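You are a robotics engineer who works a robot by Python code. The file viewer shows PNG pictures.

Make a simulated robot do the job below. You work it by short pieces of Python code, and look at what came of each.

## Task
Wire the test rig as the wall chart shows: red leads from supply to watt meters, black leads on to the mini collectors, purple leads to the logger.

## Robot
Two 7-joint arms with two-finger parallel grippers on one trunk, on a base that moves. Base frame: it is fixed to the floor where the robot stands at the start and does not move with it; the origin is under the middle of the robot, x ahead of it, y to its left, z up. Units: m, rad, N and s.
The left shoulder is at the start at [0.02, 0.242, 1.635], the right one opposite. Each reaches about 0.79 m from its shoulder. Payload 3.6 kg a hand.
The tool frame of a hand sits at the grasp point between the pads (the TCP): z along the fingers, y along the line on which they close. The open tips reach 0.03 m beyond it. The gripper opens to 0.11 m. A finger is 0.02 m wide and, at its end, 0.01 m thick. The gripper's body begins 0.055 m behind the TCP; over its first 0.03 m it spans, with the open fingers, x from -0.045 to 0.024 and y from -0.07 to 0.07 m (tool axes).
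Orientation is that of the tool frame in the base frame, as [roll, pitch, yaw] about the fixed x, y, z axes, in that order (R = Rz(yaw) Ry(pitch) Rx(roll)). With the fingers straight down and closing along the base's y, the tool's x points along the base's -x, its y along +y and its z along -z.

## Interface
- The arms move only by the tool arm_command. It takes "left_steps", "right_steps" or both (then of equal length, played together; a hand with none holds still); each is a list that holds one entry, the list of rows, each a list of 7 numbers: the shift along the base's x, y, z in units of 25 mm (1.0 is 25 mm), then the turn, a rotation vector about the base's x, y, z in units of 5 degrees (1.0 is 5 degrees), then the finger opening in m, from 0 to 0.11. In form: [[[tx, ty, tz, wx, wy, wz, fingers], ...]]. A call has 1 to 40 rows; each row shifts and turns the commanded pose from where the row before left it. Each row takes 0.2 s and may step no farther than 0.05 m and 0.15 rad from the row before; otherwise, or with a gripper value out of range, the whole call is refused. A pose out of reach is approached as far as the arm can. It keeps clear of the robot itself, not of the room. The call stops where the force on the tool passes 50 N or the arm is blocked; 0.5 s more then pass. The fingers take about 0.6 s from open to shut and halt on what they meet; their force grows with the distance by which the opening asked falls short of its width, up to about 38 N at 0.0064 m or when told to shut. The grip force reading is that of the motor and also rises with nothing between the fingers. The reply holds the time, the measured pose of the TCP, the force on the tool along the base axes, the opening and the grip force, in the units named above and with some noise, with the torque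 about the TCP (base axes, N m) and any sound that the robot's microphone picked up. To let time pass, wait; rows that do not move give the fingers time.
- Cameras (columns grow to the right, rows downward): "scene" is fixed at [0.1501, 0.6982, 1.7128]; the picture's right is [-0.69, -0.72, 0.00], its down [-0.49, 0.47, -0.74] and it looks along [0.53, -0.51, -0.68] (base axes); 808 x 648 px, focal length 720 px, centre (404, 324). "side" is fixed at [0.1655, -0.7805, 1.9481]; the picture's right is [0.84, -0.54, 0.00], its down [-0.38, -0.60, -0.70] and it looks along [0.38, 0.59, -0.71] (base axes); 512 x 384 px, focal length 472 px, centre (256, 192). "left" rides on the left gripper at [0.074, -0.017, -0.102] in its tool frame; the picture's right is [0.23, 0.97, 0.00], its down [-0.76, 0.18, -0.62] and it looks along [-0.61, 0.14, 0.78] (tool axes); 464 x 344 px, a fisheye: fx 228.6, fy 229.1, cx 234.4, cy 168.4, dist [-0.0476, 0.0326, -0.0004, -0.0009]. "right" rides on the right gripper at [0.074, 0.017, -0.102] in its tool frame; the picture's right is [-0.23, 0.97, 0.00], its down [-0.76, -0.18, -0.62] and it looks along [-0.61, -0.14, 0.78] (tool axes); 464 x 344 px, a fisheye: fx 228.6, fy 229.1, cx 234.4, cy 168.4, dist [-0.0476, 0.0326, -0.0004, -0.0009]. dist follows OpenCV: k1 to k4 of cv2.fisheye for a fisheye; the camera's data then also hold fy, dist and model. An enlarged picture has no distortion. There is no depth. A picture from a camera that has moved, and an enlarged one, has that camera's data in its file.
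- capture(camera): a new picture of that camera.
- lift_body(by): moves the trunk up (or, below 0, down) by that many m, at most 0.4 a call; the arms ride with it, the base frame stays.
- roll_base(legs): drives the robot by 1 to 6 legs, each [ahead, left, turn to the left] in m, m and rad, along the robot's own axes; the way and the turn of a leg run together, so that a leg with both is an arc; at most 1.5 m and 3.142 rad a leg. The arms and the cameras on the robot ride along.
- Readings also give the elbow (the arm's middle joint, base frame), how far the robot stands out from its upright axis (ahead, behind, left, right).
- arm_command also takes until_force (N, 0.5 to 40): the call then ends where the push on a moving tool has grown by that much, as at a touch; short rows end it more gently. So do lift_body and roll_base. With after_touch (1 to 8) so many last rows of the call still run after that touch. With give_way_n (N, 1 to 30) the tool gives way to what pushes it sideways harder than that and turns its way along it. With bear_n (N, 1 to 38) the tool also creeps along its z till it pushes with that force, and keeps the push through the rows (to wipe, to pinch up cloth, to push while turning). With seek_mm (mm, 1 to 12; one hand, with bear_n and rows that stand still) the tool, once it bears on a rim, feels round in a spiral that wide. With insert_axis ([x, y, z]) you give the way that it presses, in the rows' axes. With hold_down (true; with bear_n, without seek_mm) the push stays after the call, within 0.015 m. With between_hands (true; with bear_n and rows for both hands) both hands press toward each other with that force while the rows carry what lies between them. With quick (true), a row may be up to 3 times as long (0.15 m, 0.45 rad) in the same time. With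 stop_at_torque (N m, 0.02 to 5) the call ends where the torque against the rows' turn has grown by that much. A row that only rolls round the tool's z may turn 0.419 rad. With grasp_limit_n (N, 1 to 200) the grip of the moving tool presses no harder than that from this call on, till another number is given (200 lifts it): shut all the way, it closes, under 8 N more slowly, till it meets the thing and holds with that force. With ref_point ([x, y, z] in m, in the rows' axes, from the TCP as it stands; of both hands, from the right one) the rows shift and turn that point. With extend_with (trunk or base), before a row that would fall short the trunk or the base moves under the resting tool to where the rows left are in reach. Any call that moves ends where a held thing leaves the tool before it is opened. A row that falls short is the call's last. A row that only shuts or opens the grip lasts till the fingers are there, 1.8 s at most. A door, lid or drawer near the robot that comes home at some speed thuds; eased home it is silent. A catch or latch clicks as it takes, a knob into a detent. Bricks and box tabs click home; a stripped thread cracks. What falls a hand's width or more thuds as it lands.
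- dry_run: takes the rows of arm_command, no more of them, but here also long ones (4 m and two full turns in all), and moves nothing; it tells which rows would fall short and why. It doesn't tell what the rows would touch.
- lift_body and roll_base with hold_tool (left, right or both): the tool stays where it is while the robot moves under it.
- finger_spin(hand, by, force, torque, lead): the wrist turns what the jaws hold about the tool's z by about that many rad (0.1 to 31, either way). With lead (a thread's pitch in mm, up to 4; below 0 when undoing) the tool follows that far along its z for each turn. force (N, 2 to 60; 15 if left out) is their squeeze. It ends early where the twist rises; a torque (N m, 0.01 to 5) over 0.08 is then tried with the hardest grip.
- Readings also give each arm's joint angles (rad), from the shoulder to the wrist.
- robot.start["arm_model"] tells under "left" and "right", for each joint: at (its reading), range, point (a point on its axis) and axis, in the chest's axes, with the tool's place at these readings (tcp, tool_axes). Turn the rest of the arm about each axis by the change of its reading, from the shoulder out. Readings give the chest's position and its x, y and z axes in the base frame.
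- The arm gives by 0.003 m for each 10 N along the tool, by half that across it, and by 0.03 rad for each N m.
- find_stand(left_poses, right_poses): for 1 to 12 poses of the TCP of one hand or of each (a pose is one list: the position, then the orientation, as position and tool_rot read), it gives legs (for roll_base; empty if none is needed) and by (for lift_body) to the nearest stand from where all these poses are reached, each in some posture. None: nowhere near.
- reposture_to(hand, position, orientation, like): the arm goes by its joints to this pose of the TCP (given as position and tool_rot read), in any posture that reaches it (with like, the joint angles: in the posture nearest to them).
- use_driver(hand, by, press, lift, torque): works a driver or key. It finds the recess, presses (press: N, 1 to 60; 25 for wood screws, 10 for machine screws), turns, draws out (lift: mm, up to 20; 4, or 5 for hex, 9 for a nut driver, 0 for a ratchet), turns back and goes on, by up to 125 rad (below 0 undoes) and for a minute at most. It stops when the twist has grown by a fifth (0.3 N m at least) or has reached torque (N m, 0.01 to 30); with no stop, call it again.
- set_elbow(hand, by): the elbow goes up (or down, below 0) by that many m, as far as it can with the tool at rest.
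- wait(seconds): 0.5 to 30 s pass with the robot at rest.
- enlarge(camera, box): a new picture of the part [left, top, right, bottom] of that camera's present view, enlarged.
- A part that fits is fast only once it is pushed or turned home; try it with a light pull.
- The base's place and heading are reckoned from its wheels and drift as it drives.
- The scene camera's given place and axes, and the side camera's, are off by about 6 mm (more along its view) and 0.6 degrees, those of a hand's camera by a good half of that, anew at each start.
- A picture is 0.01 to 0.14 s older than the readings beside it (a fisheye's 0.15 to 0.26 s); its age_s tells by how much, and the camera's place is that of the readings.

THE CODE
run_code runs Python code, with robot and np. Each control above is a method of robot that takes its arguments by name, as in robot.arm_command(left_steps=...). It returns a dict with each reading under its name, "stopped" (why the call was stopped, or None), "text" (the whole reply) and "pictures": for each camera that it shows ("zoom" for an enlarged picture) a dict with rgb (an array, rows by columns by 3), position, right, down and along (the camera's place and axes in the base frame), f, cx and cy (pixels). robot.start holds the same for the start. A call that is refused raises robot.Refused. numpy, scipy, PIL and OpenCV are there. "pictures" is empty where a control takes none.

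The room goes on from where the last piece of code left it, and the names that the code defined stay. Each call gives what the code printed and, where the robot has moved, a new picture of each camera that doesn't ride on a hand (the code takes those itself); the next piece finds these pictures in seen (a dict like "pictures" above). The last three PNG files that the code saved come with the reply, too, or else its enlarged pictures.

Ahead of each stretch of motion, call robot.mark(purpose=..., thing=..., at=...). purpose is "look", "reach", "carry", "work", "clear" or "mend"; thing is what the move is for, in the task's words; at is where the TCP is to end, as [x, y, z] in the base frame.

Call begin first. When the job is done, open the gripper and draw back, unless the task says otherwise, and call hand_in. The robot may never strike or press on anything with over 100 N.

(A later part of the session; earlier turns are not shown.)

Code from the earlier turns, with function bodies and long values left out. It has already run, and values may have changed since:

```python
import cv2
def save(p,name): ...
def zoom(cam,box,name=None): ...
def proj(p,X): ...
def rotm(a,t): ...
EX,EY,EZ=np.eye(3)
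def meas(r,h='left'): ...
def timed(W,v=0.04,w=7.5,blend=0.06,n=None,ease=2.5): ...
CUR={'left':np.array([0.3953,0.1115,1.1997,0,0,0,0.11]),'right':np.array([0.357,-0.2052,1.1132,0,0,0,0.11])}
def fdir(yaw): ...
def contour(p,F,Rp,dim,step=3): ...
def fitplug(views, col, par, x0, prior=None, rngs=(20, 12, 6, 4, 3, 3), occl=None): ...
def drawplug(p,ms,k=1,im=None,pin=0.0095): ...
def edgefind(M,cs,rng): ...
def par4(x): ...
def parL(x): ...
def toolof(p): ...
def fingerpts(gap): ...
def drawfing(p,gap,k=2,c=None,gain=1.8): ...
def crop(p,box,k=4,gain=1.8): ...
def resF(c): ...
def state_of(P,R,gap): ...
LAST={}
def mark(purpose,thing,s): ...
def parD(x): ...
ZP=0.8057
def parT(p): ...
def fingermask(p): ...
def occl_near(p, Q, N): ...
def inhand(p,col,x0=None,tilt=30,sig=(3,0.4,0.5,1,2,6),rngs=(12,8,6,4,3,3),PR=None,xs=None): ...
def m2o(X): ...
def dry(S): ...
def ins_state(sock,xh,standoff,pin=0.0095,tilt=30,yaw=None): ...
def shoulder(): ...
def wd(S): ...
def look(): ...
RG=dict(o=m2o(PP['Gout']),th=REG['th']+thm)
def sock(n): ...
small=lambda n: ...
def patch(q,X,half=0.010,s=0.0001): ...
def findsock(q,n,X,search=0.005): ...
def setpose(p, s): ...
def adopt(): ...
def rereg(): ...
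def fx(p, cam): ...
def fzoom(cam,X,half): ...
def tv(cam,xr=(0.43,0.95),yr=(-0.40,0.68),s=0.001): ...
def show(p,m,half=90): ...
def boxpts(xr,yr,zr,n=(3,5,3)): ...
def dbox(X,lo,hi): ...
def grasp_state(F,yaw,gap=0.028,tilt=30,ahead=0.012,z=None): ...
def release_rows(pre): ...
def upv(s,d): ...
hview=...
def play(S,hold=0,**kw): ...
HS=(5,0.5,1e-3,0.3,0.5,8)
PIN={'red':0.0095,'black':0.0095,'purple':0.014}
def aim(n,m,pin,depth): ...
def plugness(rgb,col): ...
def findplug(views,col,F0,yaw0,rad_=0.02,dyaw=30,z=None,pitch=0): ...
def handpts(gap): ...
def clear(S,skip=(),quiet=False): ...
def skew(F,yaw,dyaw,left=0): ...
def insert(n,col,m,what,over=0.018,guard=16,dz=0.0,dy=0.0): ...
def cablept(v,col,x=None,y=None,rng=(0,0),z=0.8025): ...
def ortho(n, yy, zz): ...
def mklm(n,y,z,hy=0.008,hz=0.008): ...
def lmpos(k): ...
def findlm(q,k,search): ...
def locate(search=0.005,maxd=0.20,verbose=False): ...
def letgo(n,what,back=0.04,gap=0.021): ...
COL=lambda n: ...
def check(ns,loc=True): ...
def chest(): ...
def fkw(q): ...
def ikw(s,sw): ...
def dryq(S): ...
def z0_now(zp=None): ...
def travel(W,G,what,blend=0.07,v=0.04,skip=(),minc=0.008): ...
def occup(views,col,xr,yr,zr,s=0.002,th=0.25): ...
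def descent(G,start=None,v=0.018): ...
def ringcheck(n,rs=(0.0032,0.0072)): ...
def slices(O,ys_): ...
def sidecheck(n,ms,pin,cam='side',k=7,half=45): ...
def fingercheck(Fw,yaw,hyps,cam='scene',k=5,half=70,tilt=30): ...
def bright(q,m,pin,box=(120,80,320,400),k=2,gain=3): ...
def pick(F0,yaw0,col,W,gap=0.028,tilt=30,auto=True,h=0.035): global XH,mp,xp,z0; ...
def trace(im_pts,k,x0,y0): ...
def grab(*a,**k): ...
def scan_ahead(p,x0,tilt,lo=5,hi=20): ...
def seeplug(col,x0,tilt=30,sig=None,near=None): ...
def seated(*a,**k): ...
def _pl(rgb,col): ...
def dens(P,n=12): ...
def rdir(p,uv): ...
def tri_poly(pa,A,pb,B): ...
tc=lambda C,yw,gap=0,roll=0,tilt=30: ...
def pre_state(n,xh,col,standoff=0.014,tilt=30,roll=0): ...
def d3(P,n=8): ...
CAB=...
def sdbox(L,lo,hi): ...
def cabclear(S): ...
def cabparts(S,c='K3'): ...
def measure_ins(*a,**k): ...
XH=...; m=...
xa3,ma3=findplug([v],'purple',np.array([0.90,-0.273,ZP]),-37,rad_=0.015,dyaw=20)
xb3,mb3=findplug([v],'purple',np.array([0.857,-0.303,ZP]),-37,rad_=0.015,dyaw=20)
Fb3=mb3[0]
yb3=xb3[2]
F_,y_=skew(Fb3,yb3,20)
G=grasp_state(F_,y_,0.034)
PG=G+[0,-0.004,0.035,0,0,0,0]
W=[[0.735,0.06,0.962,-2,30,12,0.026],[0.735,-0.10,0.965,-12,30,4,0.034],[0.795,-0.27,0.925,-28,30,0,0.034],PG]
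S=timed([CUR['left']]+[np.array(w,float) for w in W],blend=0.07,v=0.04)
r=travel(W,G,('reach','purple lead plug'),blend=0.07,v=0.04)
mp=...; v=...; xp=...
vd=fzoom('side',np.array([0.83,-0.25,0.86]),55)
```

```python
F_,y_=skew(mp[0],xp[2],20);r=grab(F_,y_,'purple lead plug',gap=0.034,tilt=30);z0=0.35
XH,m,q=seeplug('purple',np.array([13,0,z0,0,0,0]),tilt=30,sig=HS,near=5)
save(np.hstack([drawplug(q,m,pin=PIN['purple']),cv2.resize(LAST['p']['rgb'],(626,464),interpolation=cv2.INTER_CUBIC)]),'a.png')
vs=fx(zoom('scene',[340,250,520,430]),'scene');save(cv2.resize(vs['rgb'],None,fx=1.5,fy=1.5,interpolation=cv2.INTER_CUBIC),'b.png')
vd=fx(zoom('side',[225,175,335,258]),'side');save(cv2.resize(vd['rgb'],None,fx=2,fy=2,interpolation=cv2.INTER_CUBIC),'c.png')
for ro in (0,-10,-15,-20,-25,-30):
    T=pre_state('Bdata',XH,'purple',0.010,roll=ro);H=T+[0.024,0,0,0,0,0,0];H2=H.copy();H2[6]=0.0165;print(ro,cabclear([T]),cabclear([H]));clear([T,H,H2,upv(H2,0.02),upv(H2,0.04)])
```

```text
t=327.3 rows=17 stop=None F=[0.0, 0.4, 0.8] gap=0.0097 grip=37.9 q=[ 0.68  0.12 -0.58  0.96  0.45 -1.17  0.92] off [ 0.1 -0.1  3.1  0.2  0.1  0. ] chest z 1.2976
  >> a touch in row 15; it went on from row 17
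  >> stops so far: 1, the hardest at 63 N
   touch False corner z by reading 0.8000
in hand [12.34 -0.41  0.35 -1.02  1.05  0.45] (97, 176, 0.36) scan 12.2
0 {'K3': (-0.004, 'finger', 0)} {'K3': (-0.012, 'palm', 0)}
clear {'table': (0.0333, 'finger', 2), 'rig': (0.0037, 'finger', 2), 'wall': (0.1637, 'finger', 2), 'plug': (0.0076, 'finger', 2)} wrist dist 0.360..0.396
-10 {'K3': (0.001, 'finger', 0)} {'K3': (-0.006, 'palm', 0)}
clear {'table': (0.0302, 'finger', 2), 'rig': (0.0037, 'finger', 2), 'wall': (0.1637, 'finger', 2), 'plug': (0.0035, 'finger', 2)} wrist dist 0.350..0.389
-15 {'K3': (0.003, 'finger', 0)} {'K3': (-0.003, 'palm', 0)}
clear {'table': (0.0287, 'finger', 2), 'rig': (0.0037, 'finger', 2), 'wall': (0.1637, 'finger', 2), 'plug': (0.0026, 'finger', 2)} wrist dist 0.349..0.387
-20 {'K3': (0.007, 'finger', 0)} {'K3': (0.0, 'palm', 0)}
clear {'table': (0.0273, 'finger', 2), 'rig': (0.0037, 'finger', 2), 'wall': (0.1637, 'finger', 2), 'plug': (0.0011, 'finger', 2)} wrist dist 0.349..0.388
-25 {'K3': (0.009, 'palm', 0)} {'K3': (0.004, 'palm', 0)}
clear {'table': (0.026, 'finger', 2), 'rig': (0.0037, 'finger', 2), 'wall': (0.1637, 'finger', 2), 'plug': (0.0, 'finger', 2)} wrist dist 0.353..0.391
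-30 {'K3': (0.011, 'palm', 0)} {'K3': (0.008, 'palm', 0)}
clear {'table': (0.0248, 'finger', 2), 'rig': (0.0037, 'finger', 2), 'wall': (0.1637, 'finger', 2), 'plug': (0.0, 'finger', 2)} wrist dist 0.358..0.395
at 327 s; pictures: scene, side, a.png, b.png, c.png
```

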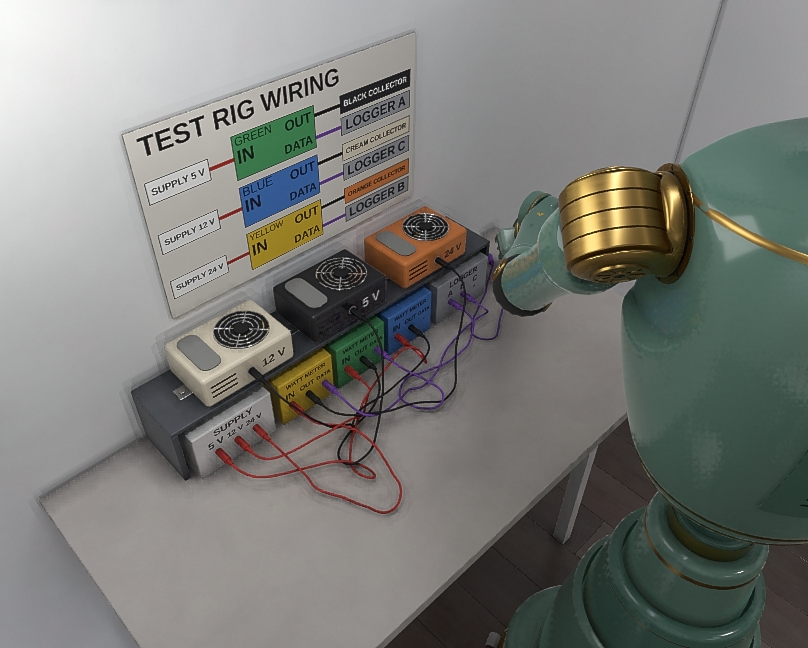

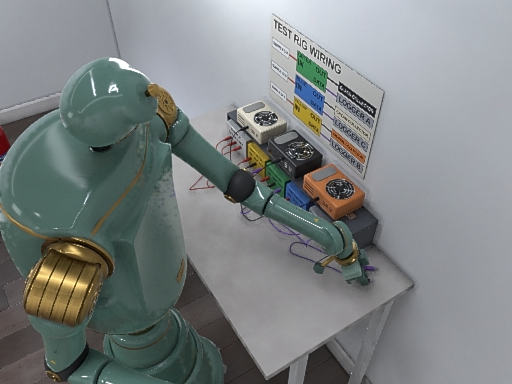

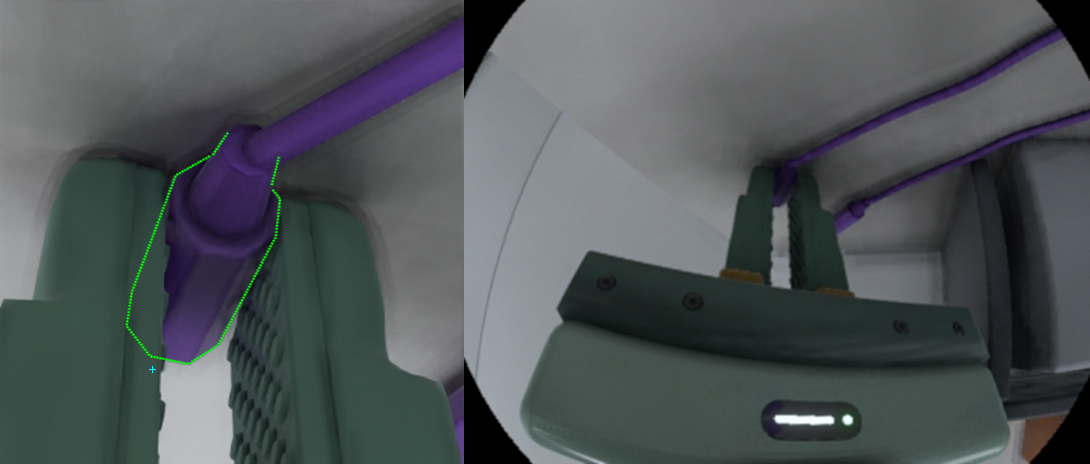

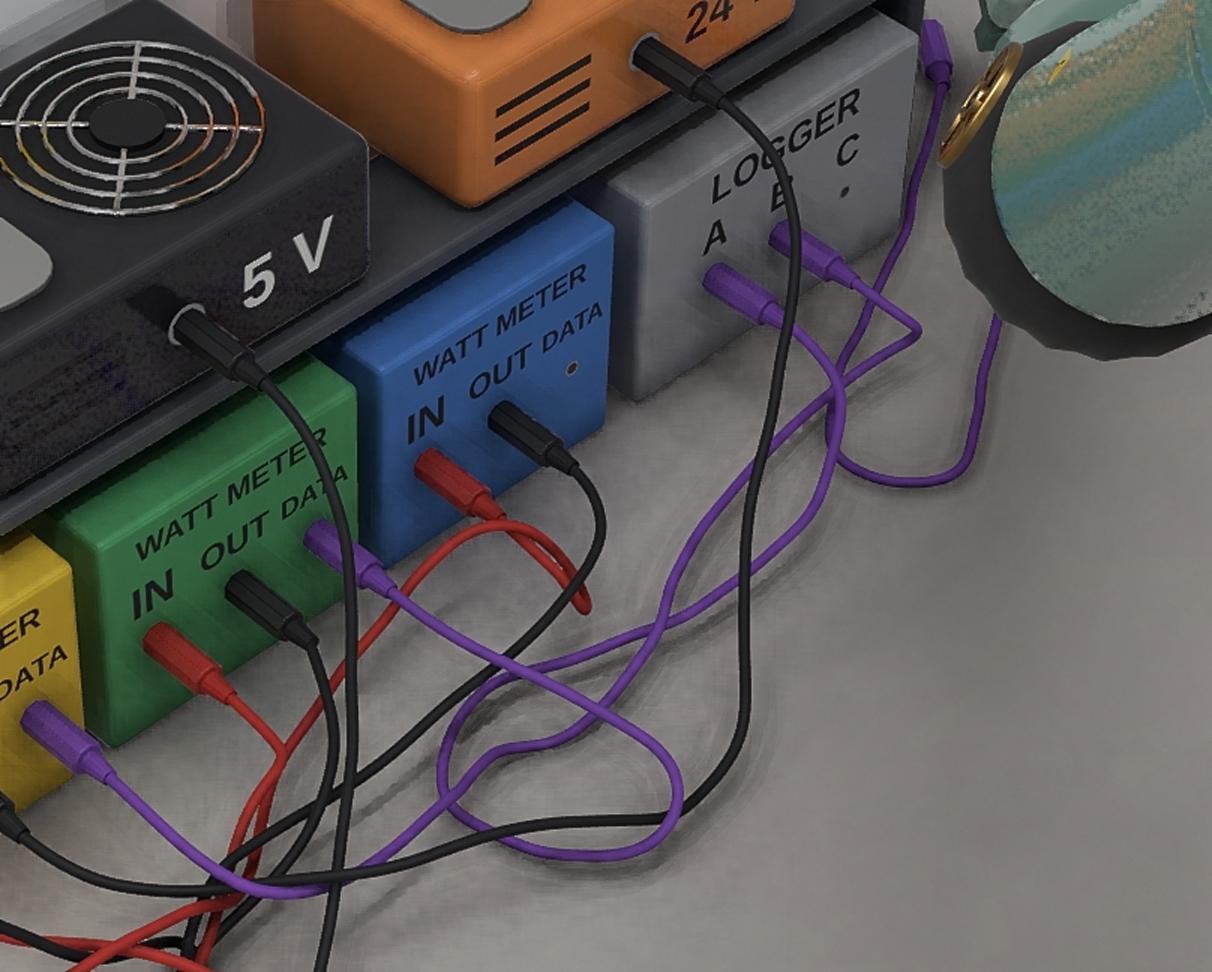

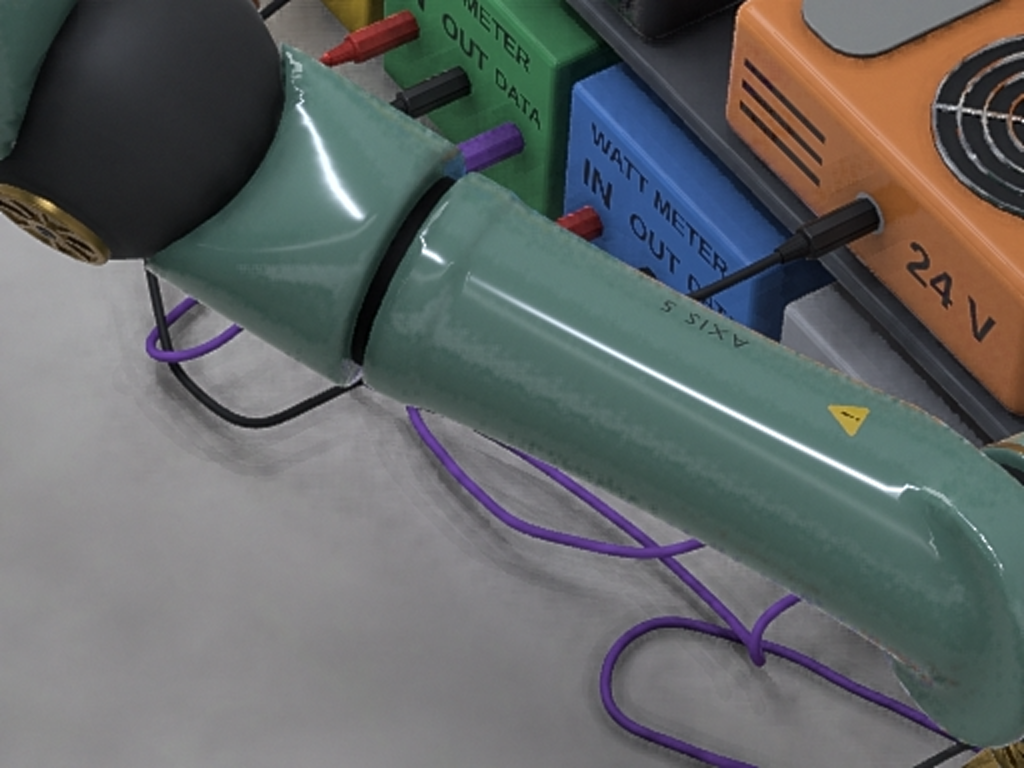

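```python
T=pre_state('Bdata',XH,'purple',0.010,roll=-17);c=CUR['left']
W=[c+[-0.012,-0.002,0.03,0,0,0,0],tc((0.745,-0.23,0.885),-22),tc((0.69,-0.09,0.912),-6),tc((0.705,0.008,0.918),0,roll=-3),tc((0.768,0.006,0.895),1,roll=-17),T+[0.001,0.001,0.02,0,0,0,0],T]
S=timed([c]+[np.array(w,float) for w in W],blend=0.05,v=0.032);print(cabclear(S))
r=travel(W,None,('carry','purple lead plug to blue watt meter data socket'),blend=0.05,v=0.032,minc=0.005)
if r is not None:
    XH,m=measure_ins('Bdata','purple',XH,z0=z0,sig=HS)
    save(np.hstack([cv2.resize(sidecheck('Bdata',[m],PIN['purple']),(480,480)),cv2.resize(sidecheck('Bdata',[m],PIN['purple'],cam='scene',k=4,half=80),(480,480)),cv2.resize(ringcheck('Bdata',(0.00225,0.003)),(480,480))]),'b.png')
vd=fx(zoom('side',[215,150,395,300]),'side');save(cv2.resize(vd['rgb'],None,fx=2,fy=2,interpolation=cv2.INTER_CUBIC),'c.png')
```

```text
{'K3': (0.001, 'finger', 14)}
clear {'table': (0.0049, 'finger', 0), 'rig': (0.0174, 'palm', 0), 'wall': (0.1258, 'finger', 0), 'plug': (0.01, 'finger', 18)} wrist dist 0.276..0.557
t=331.5 rows=19 stop=None F=[0.2, -0.2, 0.3] gap=0.0096 grip=37.6 q=[-0.24  0.34  0.09  2.03  0.55 -1.36  1.25] off [-0.   0.1  2.8 -0.1  0.4  0.1] chest z 1.2979
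  >> stops so far: 1, the hardest at 63 N
rig shift mm/deg [ 0.32 -1.36 -2.69  0.14 -0.04  0.08] sd [1.4  0.53 0.54] sockets ['LC'] labels 3 res max 0.6
in hand [ 9.52 -0.75  1.66 -0.32  0.08 -0.88] (73, 177, 0.21) scan 12.8
in hand [12.38 -0.36  0.35 -0.7   2.1  -1.21] (77, 179, 0.21) scan 12.8
socket - tip mm [10.18 -1.12 -5.15]
anchor []
anchor []
at 332 s; pictures: scene, side, a.png, b.png, c.png
```

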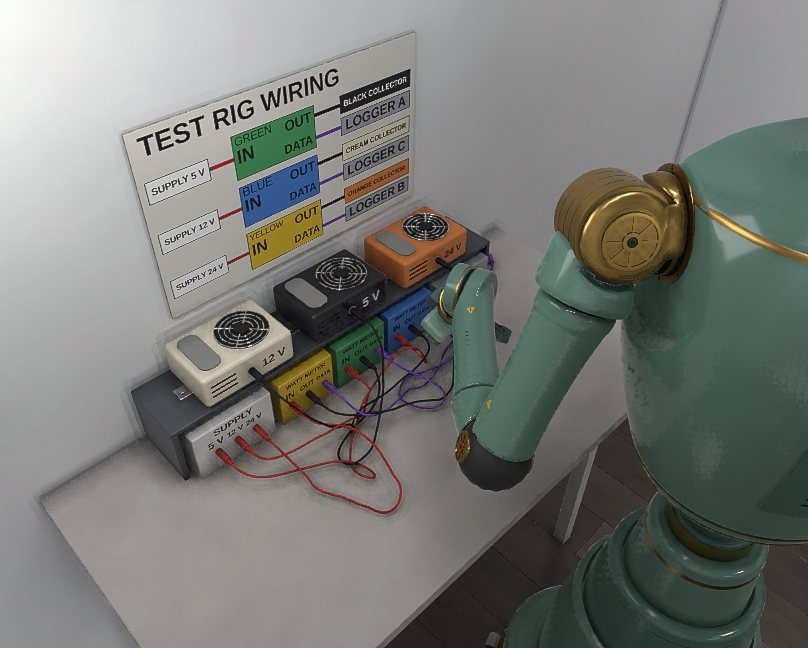

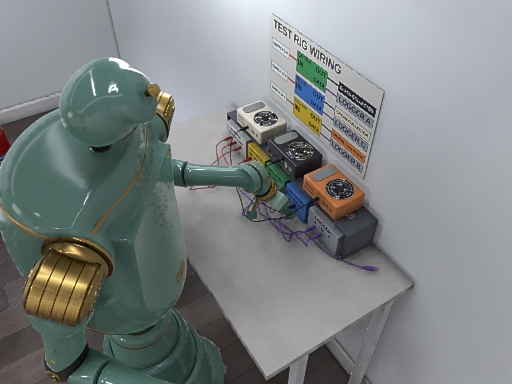

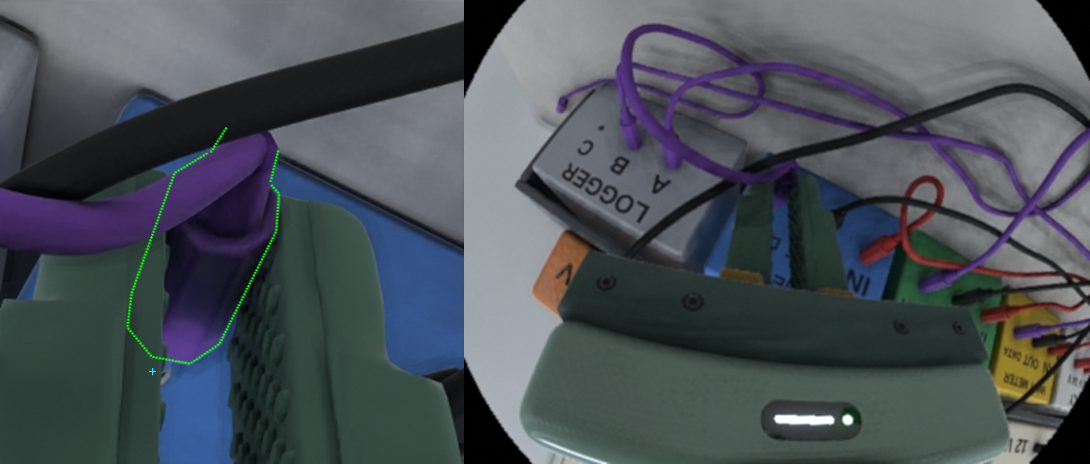

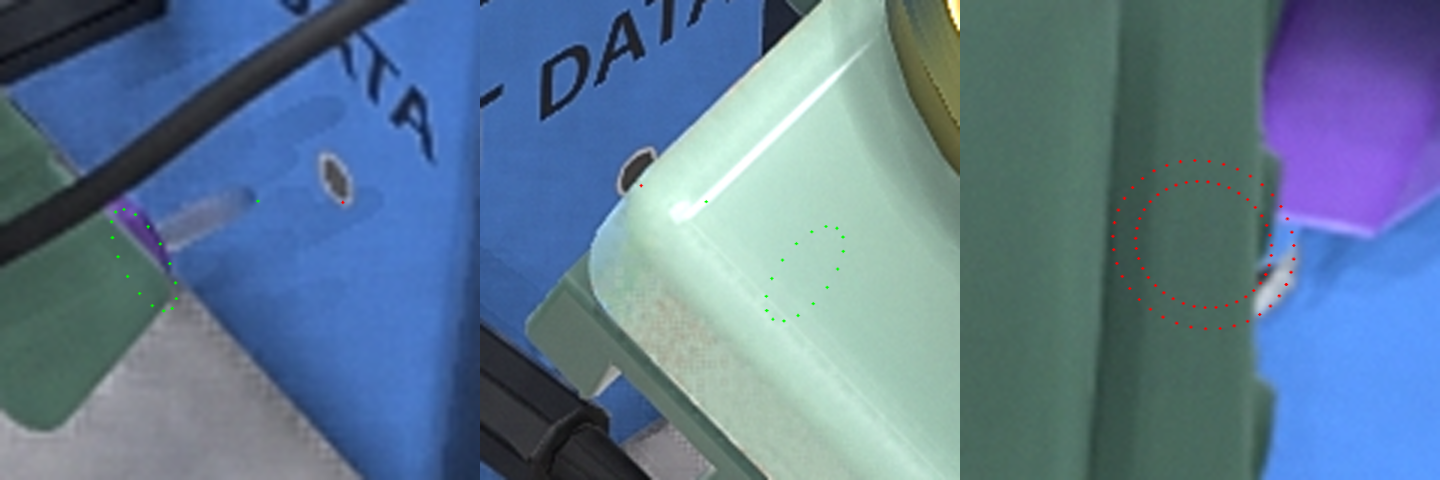

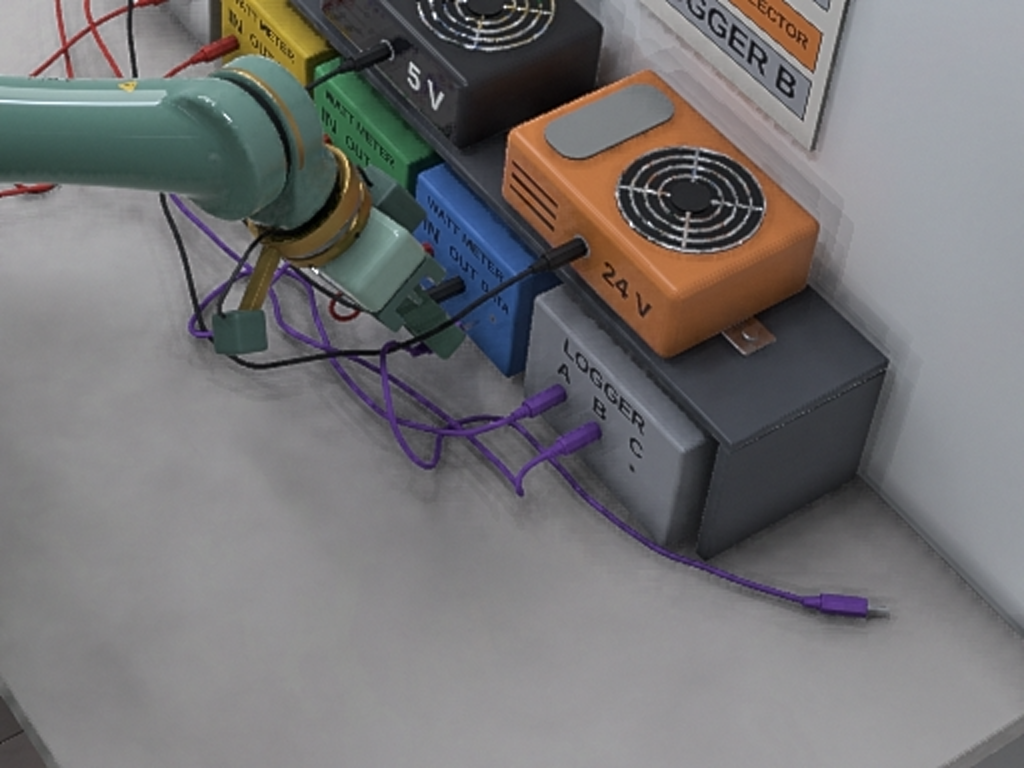

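```python
locate(maxd=0.36,verbose=True)
d=LAST['mv'](sock('Bdata'))-(m[0]+0.014*m[1][:,0]);print('socket - tip mm',(1e3*rotm(EZ,-RG['th'])@d).round(2))
save(np.hstack([cv2.resize(sidecheck('Bdata',[m],PIN['purple'],k=9,half=38),(684,684)),cv2.resize(ringcheck('Bdata',(0.00225,0.0031)),(684,684))]),'b.png')
q=LAST['hq'];X=LAST['mv'](sock('Bdata'));ry=(X-q['position'])/np.linalg.norm(X-q['position']);print('hand ray',ry.round(3))
v=fzoom('side',X-0.012*EX,43);print('side px per mm along ray, x, y, z',[((proj(v,X+0.001*e)-proj(v,X))*9).round(1) for e in (ry,EX,EY,EZ)])
print(CUR['left'].round(4),LAST['meas'].round(4))
```

```text
rig shift mm/deg [ 0.92 -1.57 -3.06  0.02 -0.05 -0.07] sd [0.17 0.23 0.09] sockets ['LC'] labels 7 res max 0.6
   Yout+7+19 [-0.03  0.01]
   Yout-7+19 [-0.08  0.  ]
   Ydata+7+19 [ 0.07 -0.02]
   Ydata-7+19 [ 0.06 -0.02]
   LA+0+19 [0.04 0.08]
   LB+0+19 [-0.14 -0.05]
   LC [0.05 0.  ]
   LC+0+19 [-0.09 -0.04]
socket - tip mm [10.77 -1.34 -5.53]
anchor []
hand ray [ 0.902 -0.013 -0.432]
side px per mm along ray, x, y, z [array([12. , -0.8]), array([13.8, -6.4]), array([ -9.6, -10.8]), array([  1.3, -11.2])]
[ 7.69900e-01  1.30000e-03  8.65100e-01  1.13570e+00  3.02236e+01
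 -1.69390e+01  0.00000e+00] [ 7.69900e-01  1.40000e-03  8.66200e-01  1.10040e+00  3.03726e+01
 -1.68983e+01  0.00000e+00]
at 332 s; pictures: b.png
```

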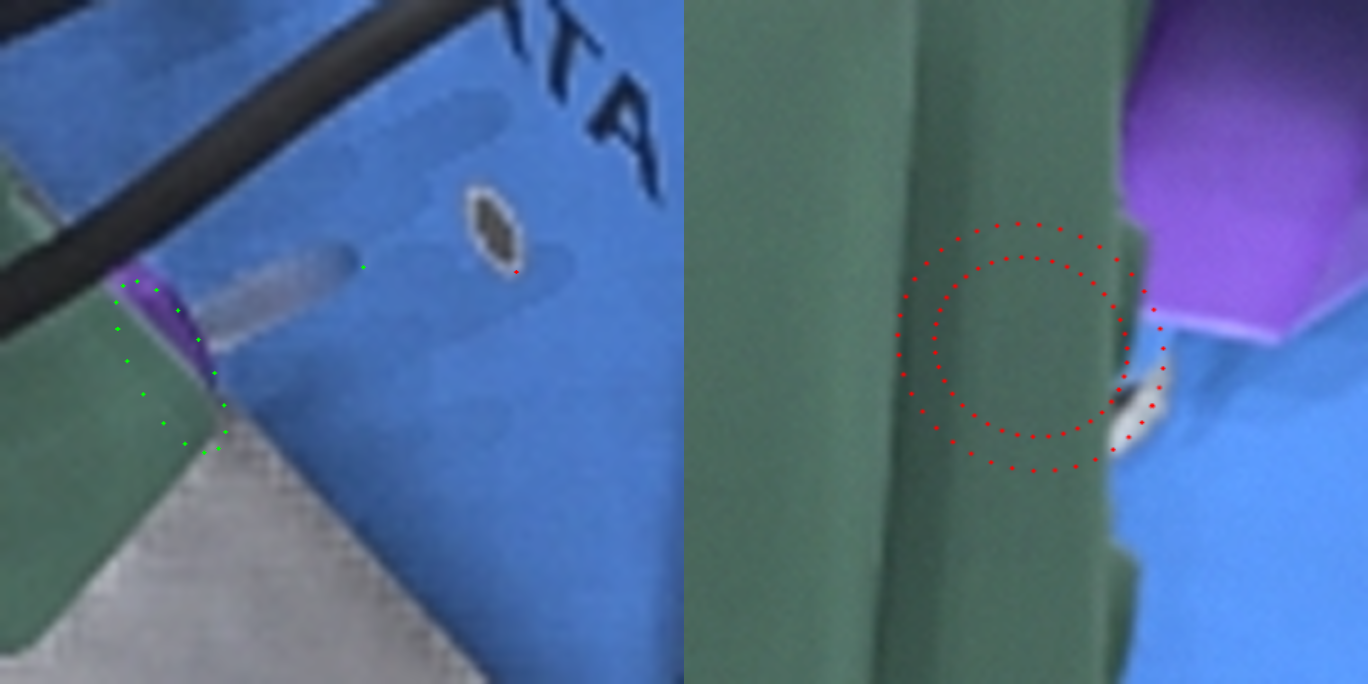

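```python
for i in range(4):
    c_=robot.capture(camera='left');p_=c_['pictures']['left'];print({k:v for k,v in c_.items() if k in('clock','left_position','left_tool_rot','left_wrist_force')},p_.get('age_s'),state_of(*toolof(p_),0).round(4))
print(LAST['r']['clock'],LAST['r']['left_position'],LAST['r']['left_tool_rot'],T.round(4))
a=zoom('left',[205,100,275,170]);save(np.hstack([LAST['hq']['rgb'],a['rgb']]),'a.png')
```

```text
{} 0.185 [ 7.69400e-01  1.60000e-03  8.65800e-01  1.12320e+00  3.04051e+01
 -1.68579e+01  0.00000e+00]
{} 0.185 [ 7.69400e-01  1.60000e-03  8.65800e-01  1.12320e+00  3.04051e+01
 -1.68579e+01  0.00000e+00]
{} 0.185 [ 7.69400e-01  1.60000e-03  8.65800e-01  1.12320e+00  3.04051e+01
 -1.68579e+01  0.00000e+00]
{} 0.185 [ 7.69400e-01  1.60000e-03  8.65800e-01  1.12320e+00  3.04051e+01
 -1.68579e+01  0.00000e+00]
331.5 [0.7706, 0.0011, 0.8668] [-2.802, 0.504, -2.954] [ 7.6990e-01  1.3000e-03  8.6340e-01  1.1886e+00  3.0000e+01 -1.7000e+01
  0.0000e+00]
at 332 s; pictures: a.png
```

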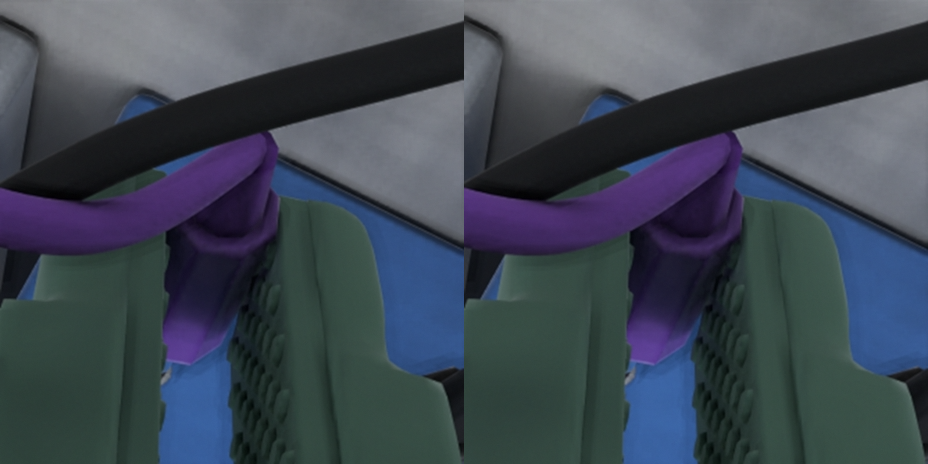

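```python
def settle(goal,g=0.5):
    r=robot.wait(seconds=0.5);LAST['r']=r;p=look();a=state_of(*toolof(p),goal[6]);b=state_of(*meas(r),goal[6])
    for s in (a,b): s[3]+=360*np.round((goal[3]-s[3])/360)
    me=LAST['meas']=0.6*a+0.4*b;CUR['left']=goal+g*(me-goal);print('t',r['clock'],'F',r['left_wrist_force'],'off',((me-goal)[:6]*[1e3,1e3,1e3,1,1,1]).round(1))
settle(T.copy())
locate(maxd=0.36)
XH,m,q=seeplug('purple',np.array([12.4,0,0.35,0,0,0]),sig=HS,near=1.8)
d=LAST['mv'](sock('Bdata'))-(m[0]+0.014*m[1][:,0]);print('socket - tip mm',(1e3*rotm(EZ,-RG['th'])@d).round(2))
save(np.hstack([cv2.resize(sidecheck('Bdata',[m],PIN['purple'],k=9,half=38),(684,684)),cv2.resize(ringcheck('Bdata',(0.00225,0.0031)),(684,684))]),'b.png')
```

```text
t 332.0 F [-0.3, 0.3, 0.3] off [-0.1  0.1  2.9 -0.1  0.3  0.1]
rig shift mm/deg [ 0.93 -1.74 -1.8  -0.05 -0.04 -0.03] sd [0.16 0.23 0.09] sockets ['LC'] labels 7 res max 0.6
in hand [12.22 -0.31  0.35 -0.47  0.62 -0.57] (69, 173, 0.25) scan 12.9
socket - tip mm [10.98 -1.47 -3.61]
anchor []
at 332 s; pictures: scene, side, b.png
```

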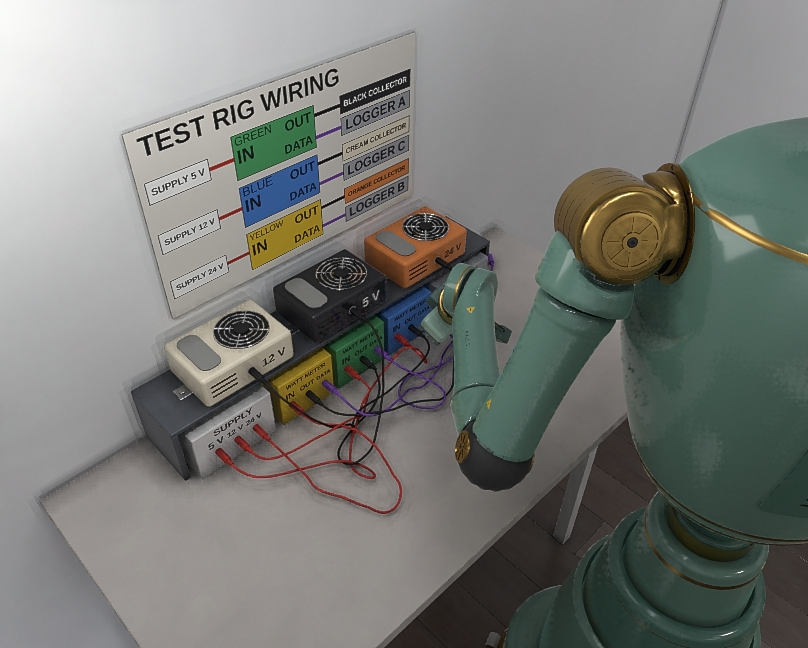

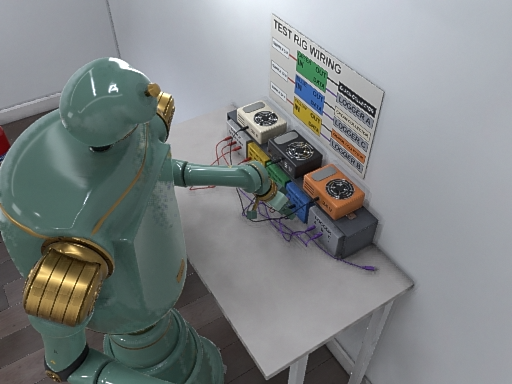

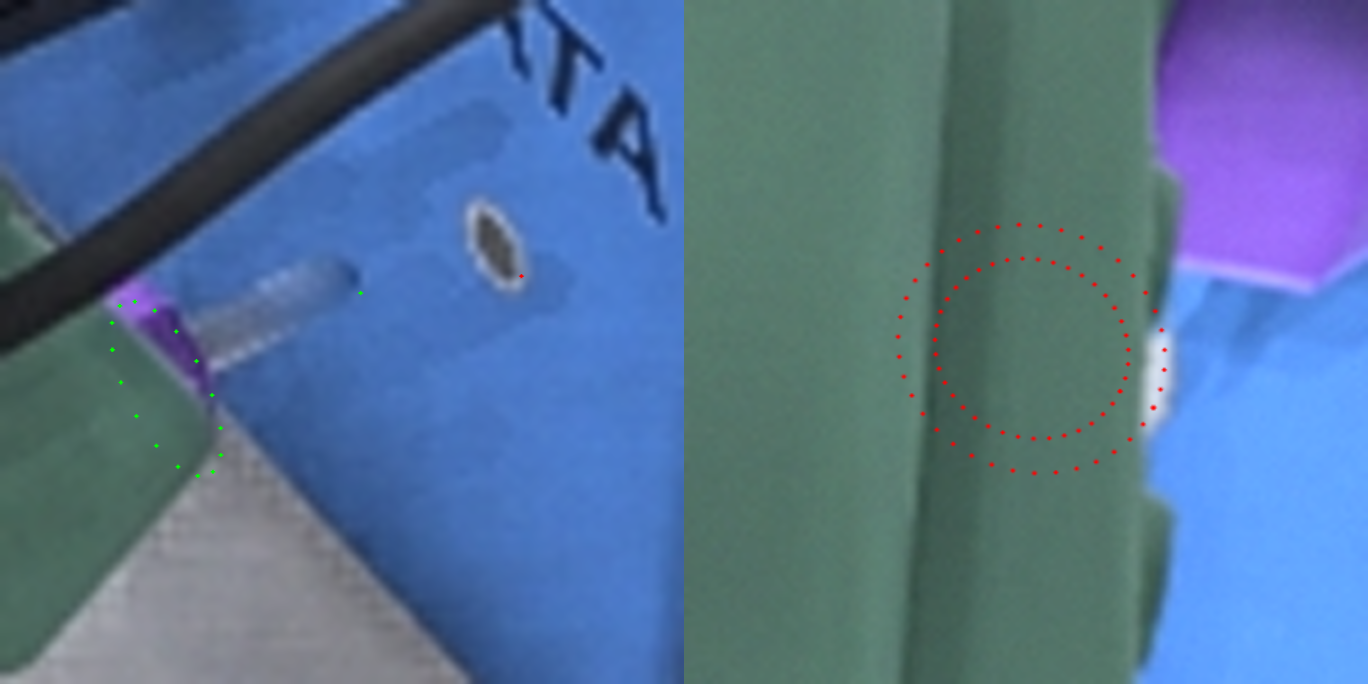

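```python
r=insert('Bdata','purple',m,'purple lead plug into blue watt meter data socket',dz=0.0008,dy=0.0003)
keep=CUR['left'].copy();CUR['left']=LAST['meas'].copy()
locate(search=0.004,maxd=0.36);xf,m_,q=seeplug('purple',np.array([XH[0],0,XH[2],0,0,0]),sig=HS,near=1.8)
print('socket - plug front mm',(1e3*rotm(EZ,-RG['th'])@(LAST['mv'](sock('Bdata'))-m_[0])).round(2));CUR['left']=keep
if 'snap' in r['text']:
    letgo('Bdata','purple lead plug in blue watt meter data socket',gap=0.0165,back=0.05)
    locate(maxd=0.3);save(check(['Bdata'],loc=False),'c.png')
save(cv2.resize(LAST['p']['rgb'],(928,688),interpolation=cv2.INTER_CUBIC),'a.png')
vd=fx(zoom('side',[215,150,395,300]),'side');save(cv2.resize(vd['rgb'],None,fx=2.4,fy=2.4,interpolation=cv2.INTER_CUBIC),'b.png')
```

```text
t=334.5 rows=20 stop=stopped in row 10 (left hand): the force on the tool changed by as much as was asked; the commanded pose now lies on the row's line, as far along as the tool got F=[-4.7, 1.1, 1.3] gap=0.0096 grip=38.1 q=[-0.2   0.36  0.09  1.97  0.59 -1.35  1.23] off [-32.7  -0.7  -1.2  -0.1  -0.9  -0.3] chest z 1.2982
  >> stops so far: 1, the hardest at 63 N
   resynced
short of home mm [14.7  0.3  0.6]
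rig shift mm/deg [ 0.47 -1.25  0.46 -0.05 -0.01  0.04] sd [0.15 0.2  0.08] sockets ['LC'] labels 8 res max 1.0
in hand [12.21 -0.31  0.35 -0.45  0.75 -0.31] (57, 175, 0.25) scan 12.9
socket - plug front mm [14.64  0.44  2.66]
at 334 s; pictures: scene, side, a.png, b.png
```

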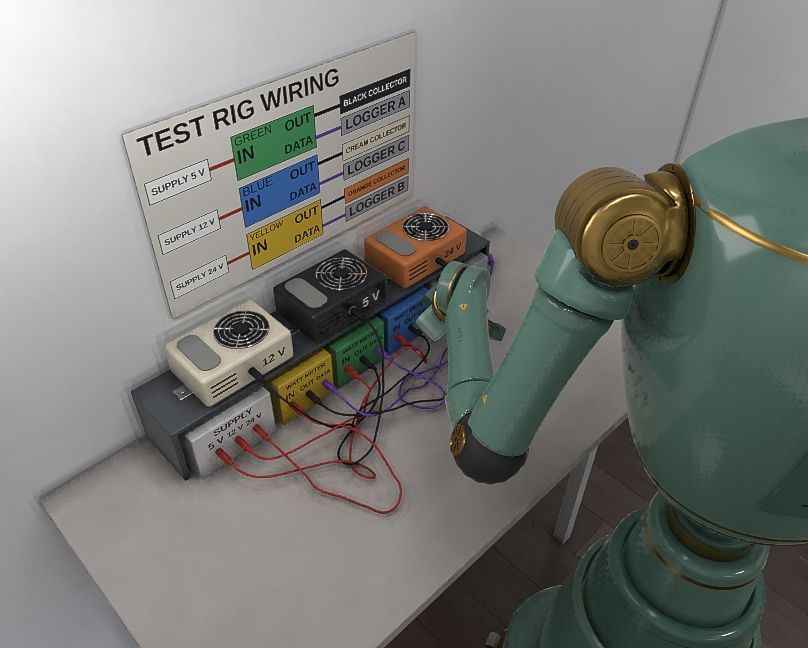

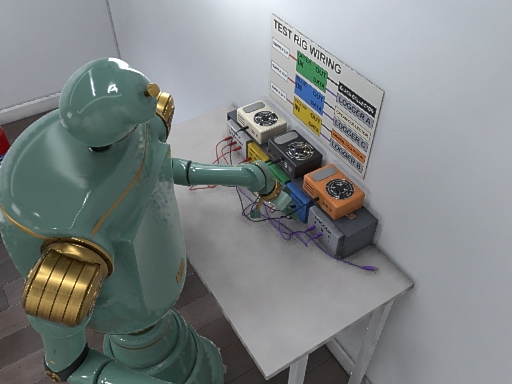

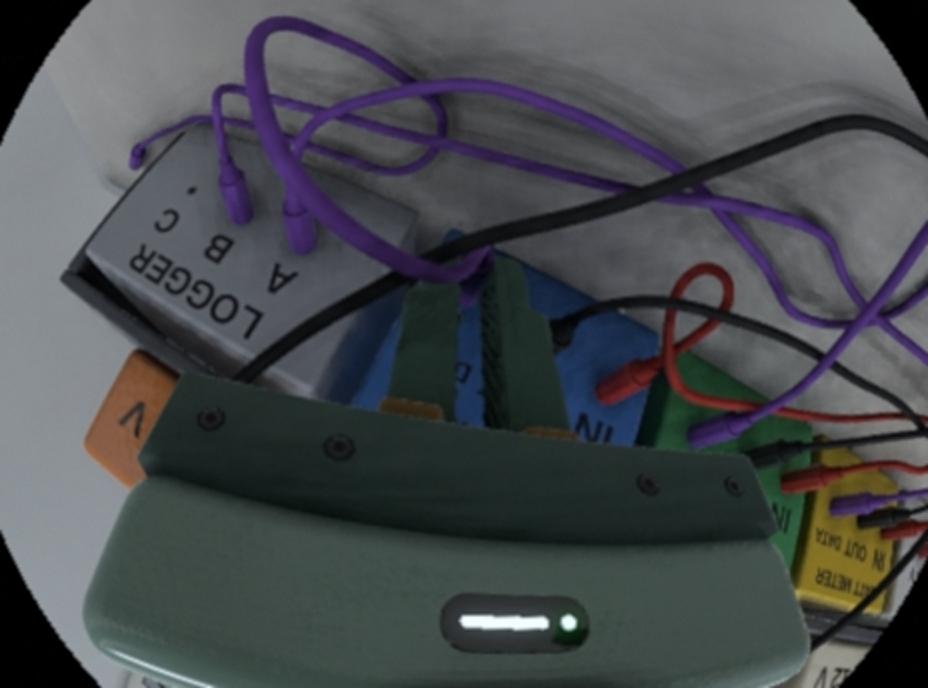

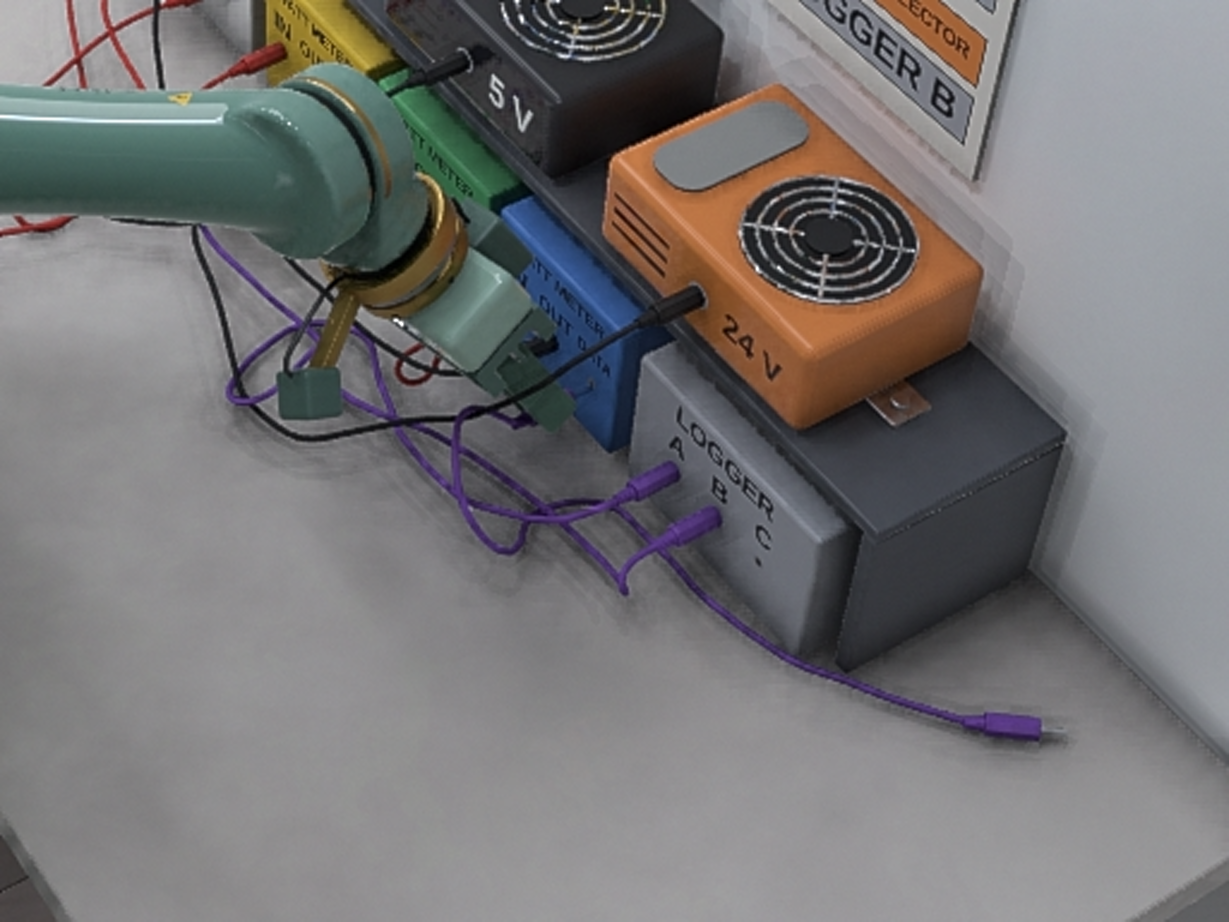

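```python
keep=CUR['left'].copy();print(keep.round(4),LAST['meas'].round(4),LAST['r']['left_position'],LAST['Hs'].round(4))
d=LAST['mv'](sock('Bdata'))-(m_[0]+0.014*m_[1][:,0]);print('socket - tip mm',(1e3*rotm(EZ,-RG['th'])@d).round(2))
save(np.hstack([cv2.resize(sidecheck('Bdata',[m_],PIN['purple'],k=9,half=38),(684,684)),cv2.resize(ringcheck('Bdata',(0.00225,0.0031)),(684,684))]),'b.png')
save(np.hstack([cv2.resize(drawplug(q,m_,pin=0.014),(640,640)),sidecheck('Bdata',[m_],PIN['purple'],cam='scene',k=4,half=80)]),'a.png')
```

```text
[ 7.80200e-01  4.00000e-04  8.61400e-01  1.04080e+00  2.92721e+01
 -1.72431e+01  0.00000e+00] [ 7.80200e-01  4.00000e-04  8.61400e-01  1.04080e+00  2.92721e+01
 -1.72431e+01  0.00000e+00] [0.7805, -0.0005, 0.8617] [ 7.94900e-01  7.00000e-04  8.62100e-01  1.15060e+00  3.01588e+01
 -1.69467e+01  0.00000e+00]
socket - tip mm [0.64 0.58 2.62]
anchor []
anchor []
at 334 s; pictures: b.png, a.png
```

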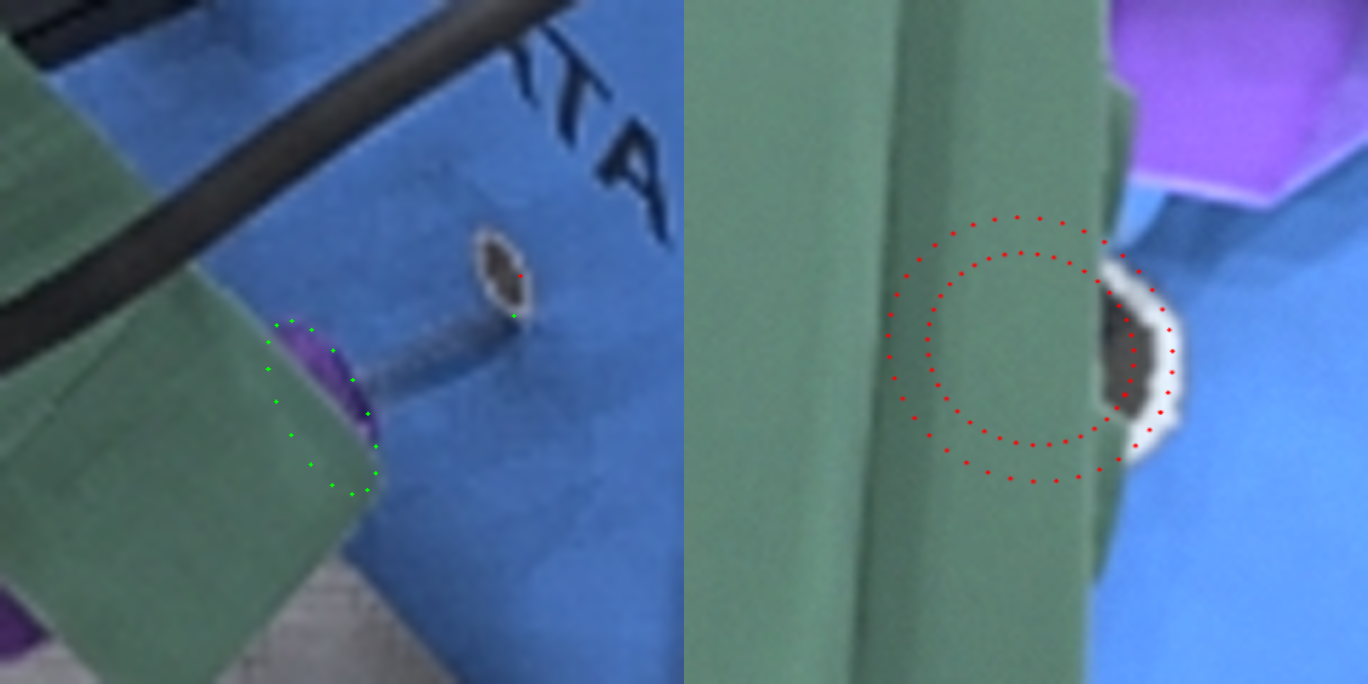

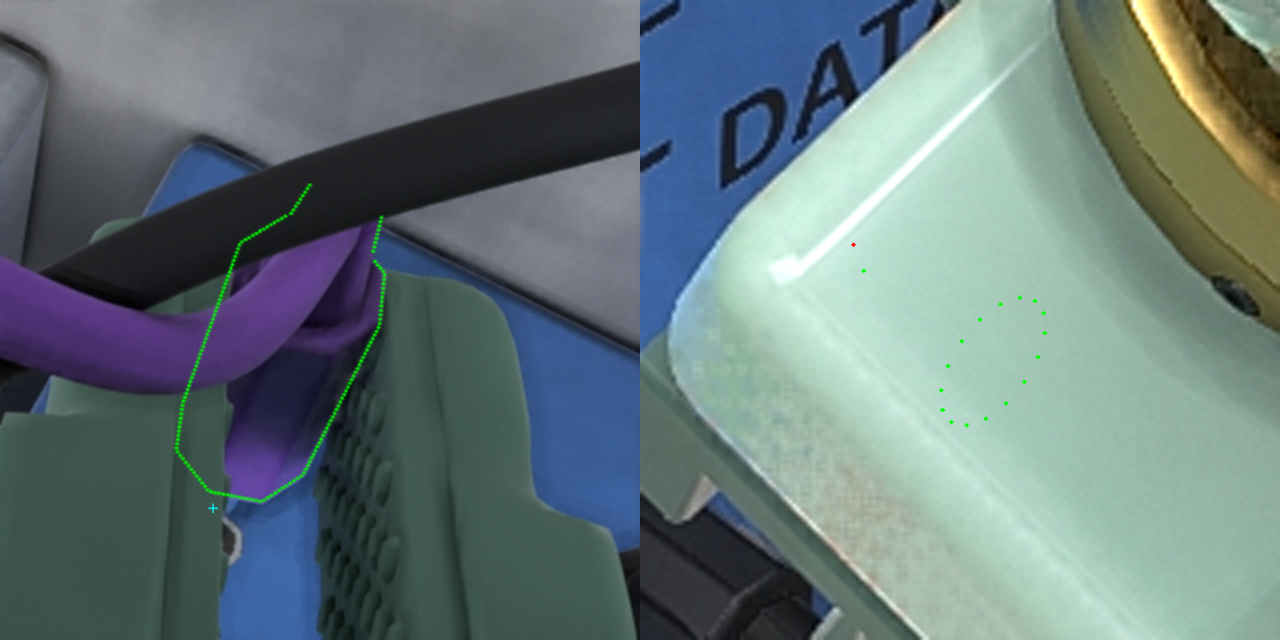

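```python
c=CUR['left'].copy();B=c+[-0.0085,0.0012,0.0033,0,0,0,0];B2=B+[0.002,0,0,0,0,0,0]
mark('mend','purple lead plug at blue watt meter data socket',B2)
r=play([c+[-0.003,0,0,0,0,0,0],c+[-0.007,0.0006,0.0015,0,0,0,0],B,B2],hold=3)
locate(maxd=0.36)
XH,m,q=seeplug('purple',np.array([12.4,0,0.35,0,0,0]),sig=HS,near=1.8)
d=LAST['mv'](sock('Bdata'))-(m[0]+0.014*m[1][:,0]);print('socket - tip mm',(1e3*rotm(EZ,-RG['th'])@d).round(2))
save(np.hstack([cv2.resize(sidecheck('Bdata',[m],PIN['purple'],k=9,half=38),(684,684)),cv2.resize(ringcheck('Bdata',(0.00225,0.0031)),(684,684))]),'b.png')
```

```text
t=336.0 rows=7 stop=None F=[-0.1, 0.2, 1.0] gap=0.0096 grip=37.9 q=[-0.23  0.35  0.09  2.    0.57 -1.34  1.24] off [ 2.2  0.8 -0.2 -0.3  0.7  0.1] chest z 1.2973
  >> stops so far: 1, the hardest at 63 N
rig shift mm/deg [ 0.88 -1.39  0.52 -0.   -0.04 -0.03] sd [0.15 0.22 0.08] sockets ['LC'] labels 7 res max 0.4
in hand [12.23 -0.3   0.35 -0.44  0.7  -0.46] (77, 175, 0.17) scan 12.9
socket - tip mm [ 5.53 -1.55 -0.8 ]
anchor []
at 336 s; pictures: scene, side, b.png
```

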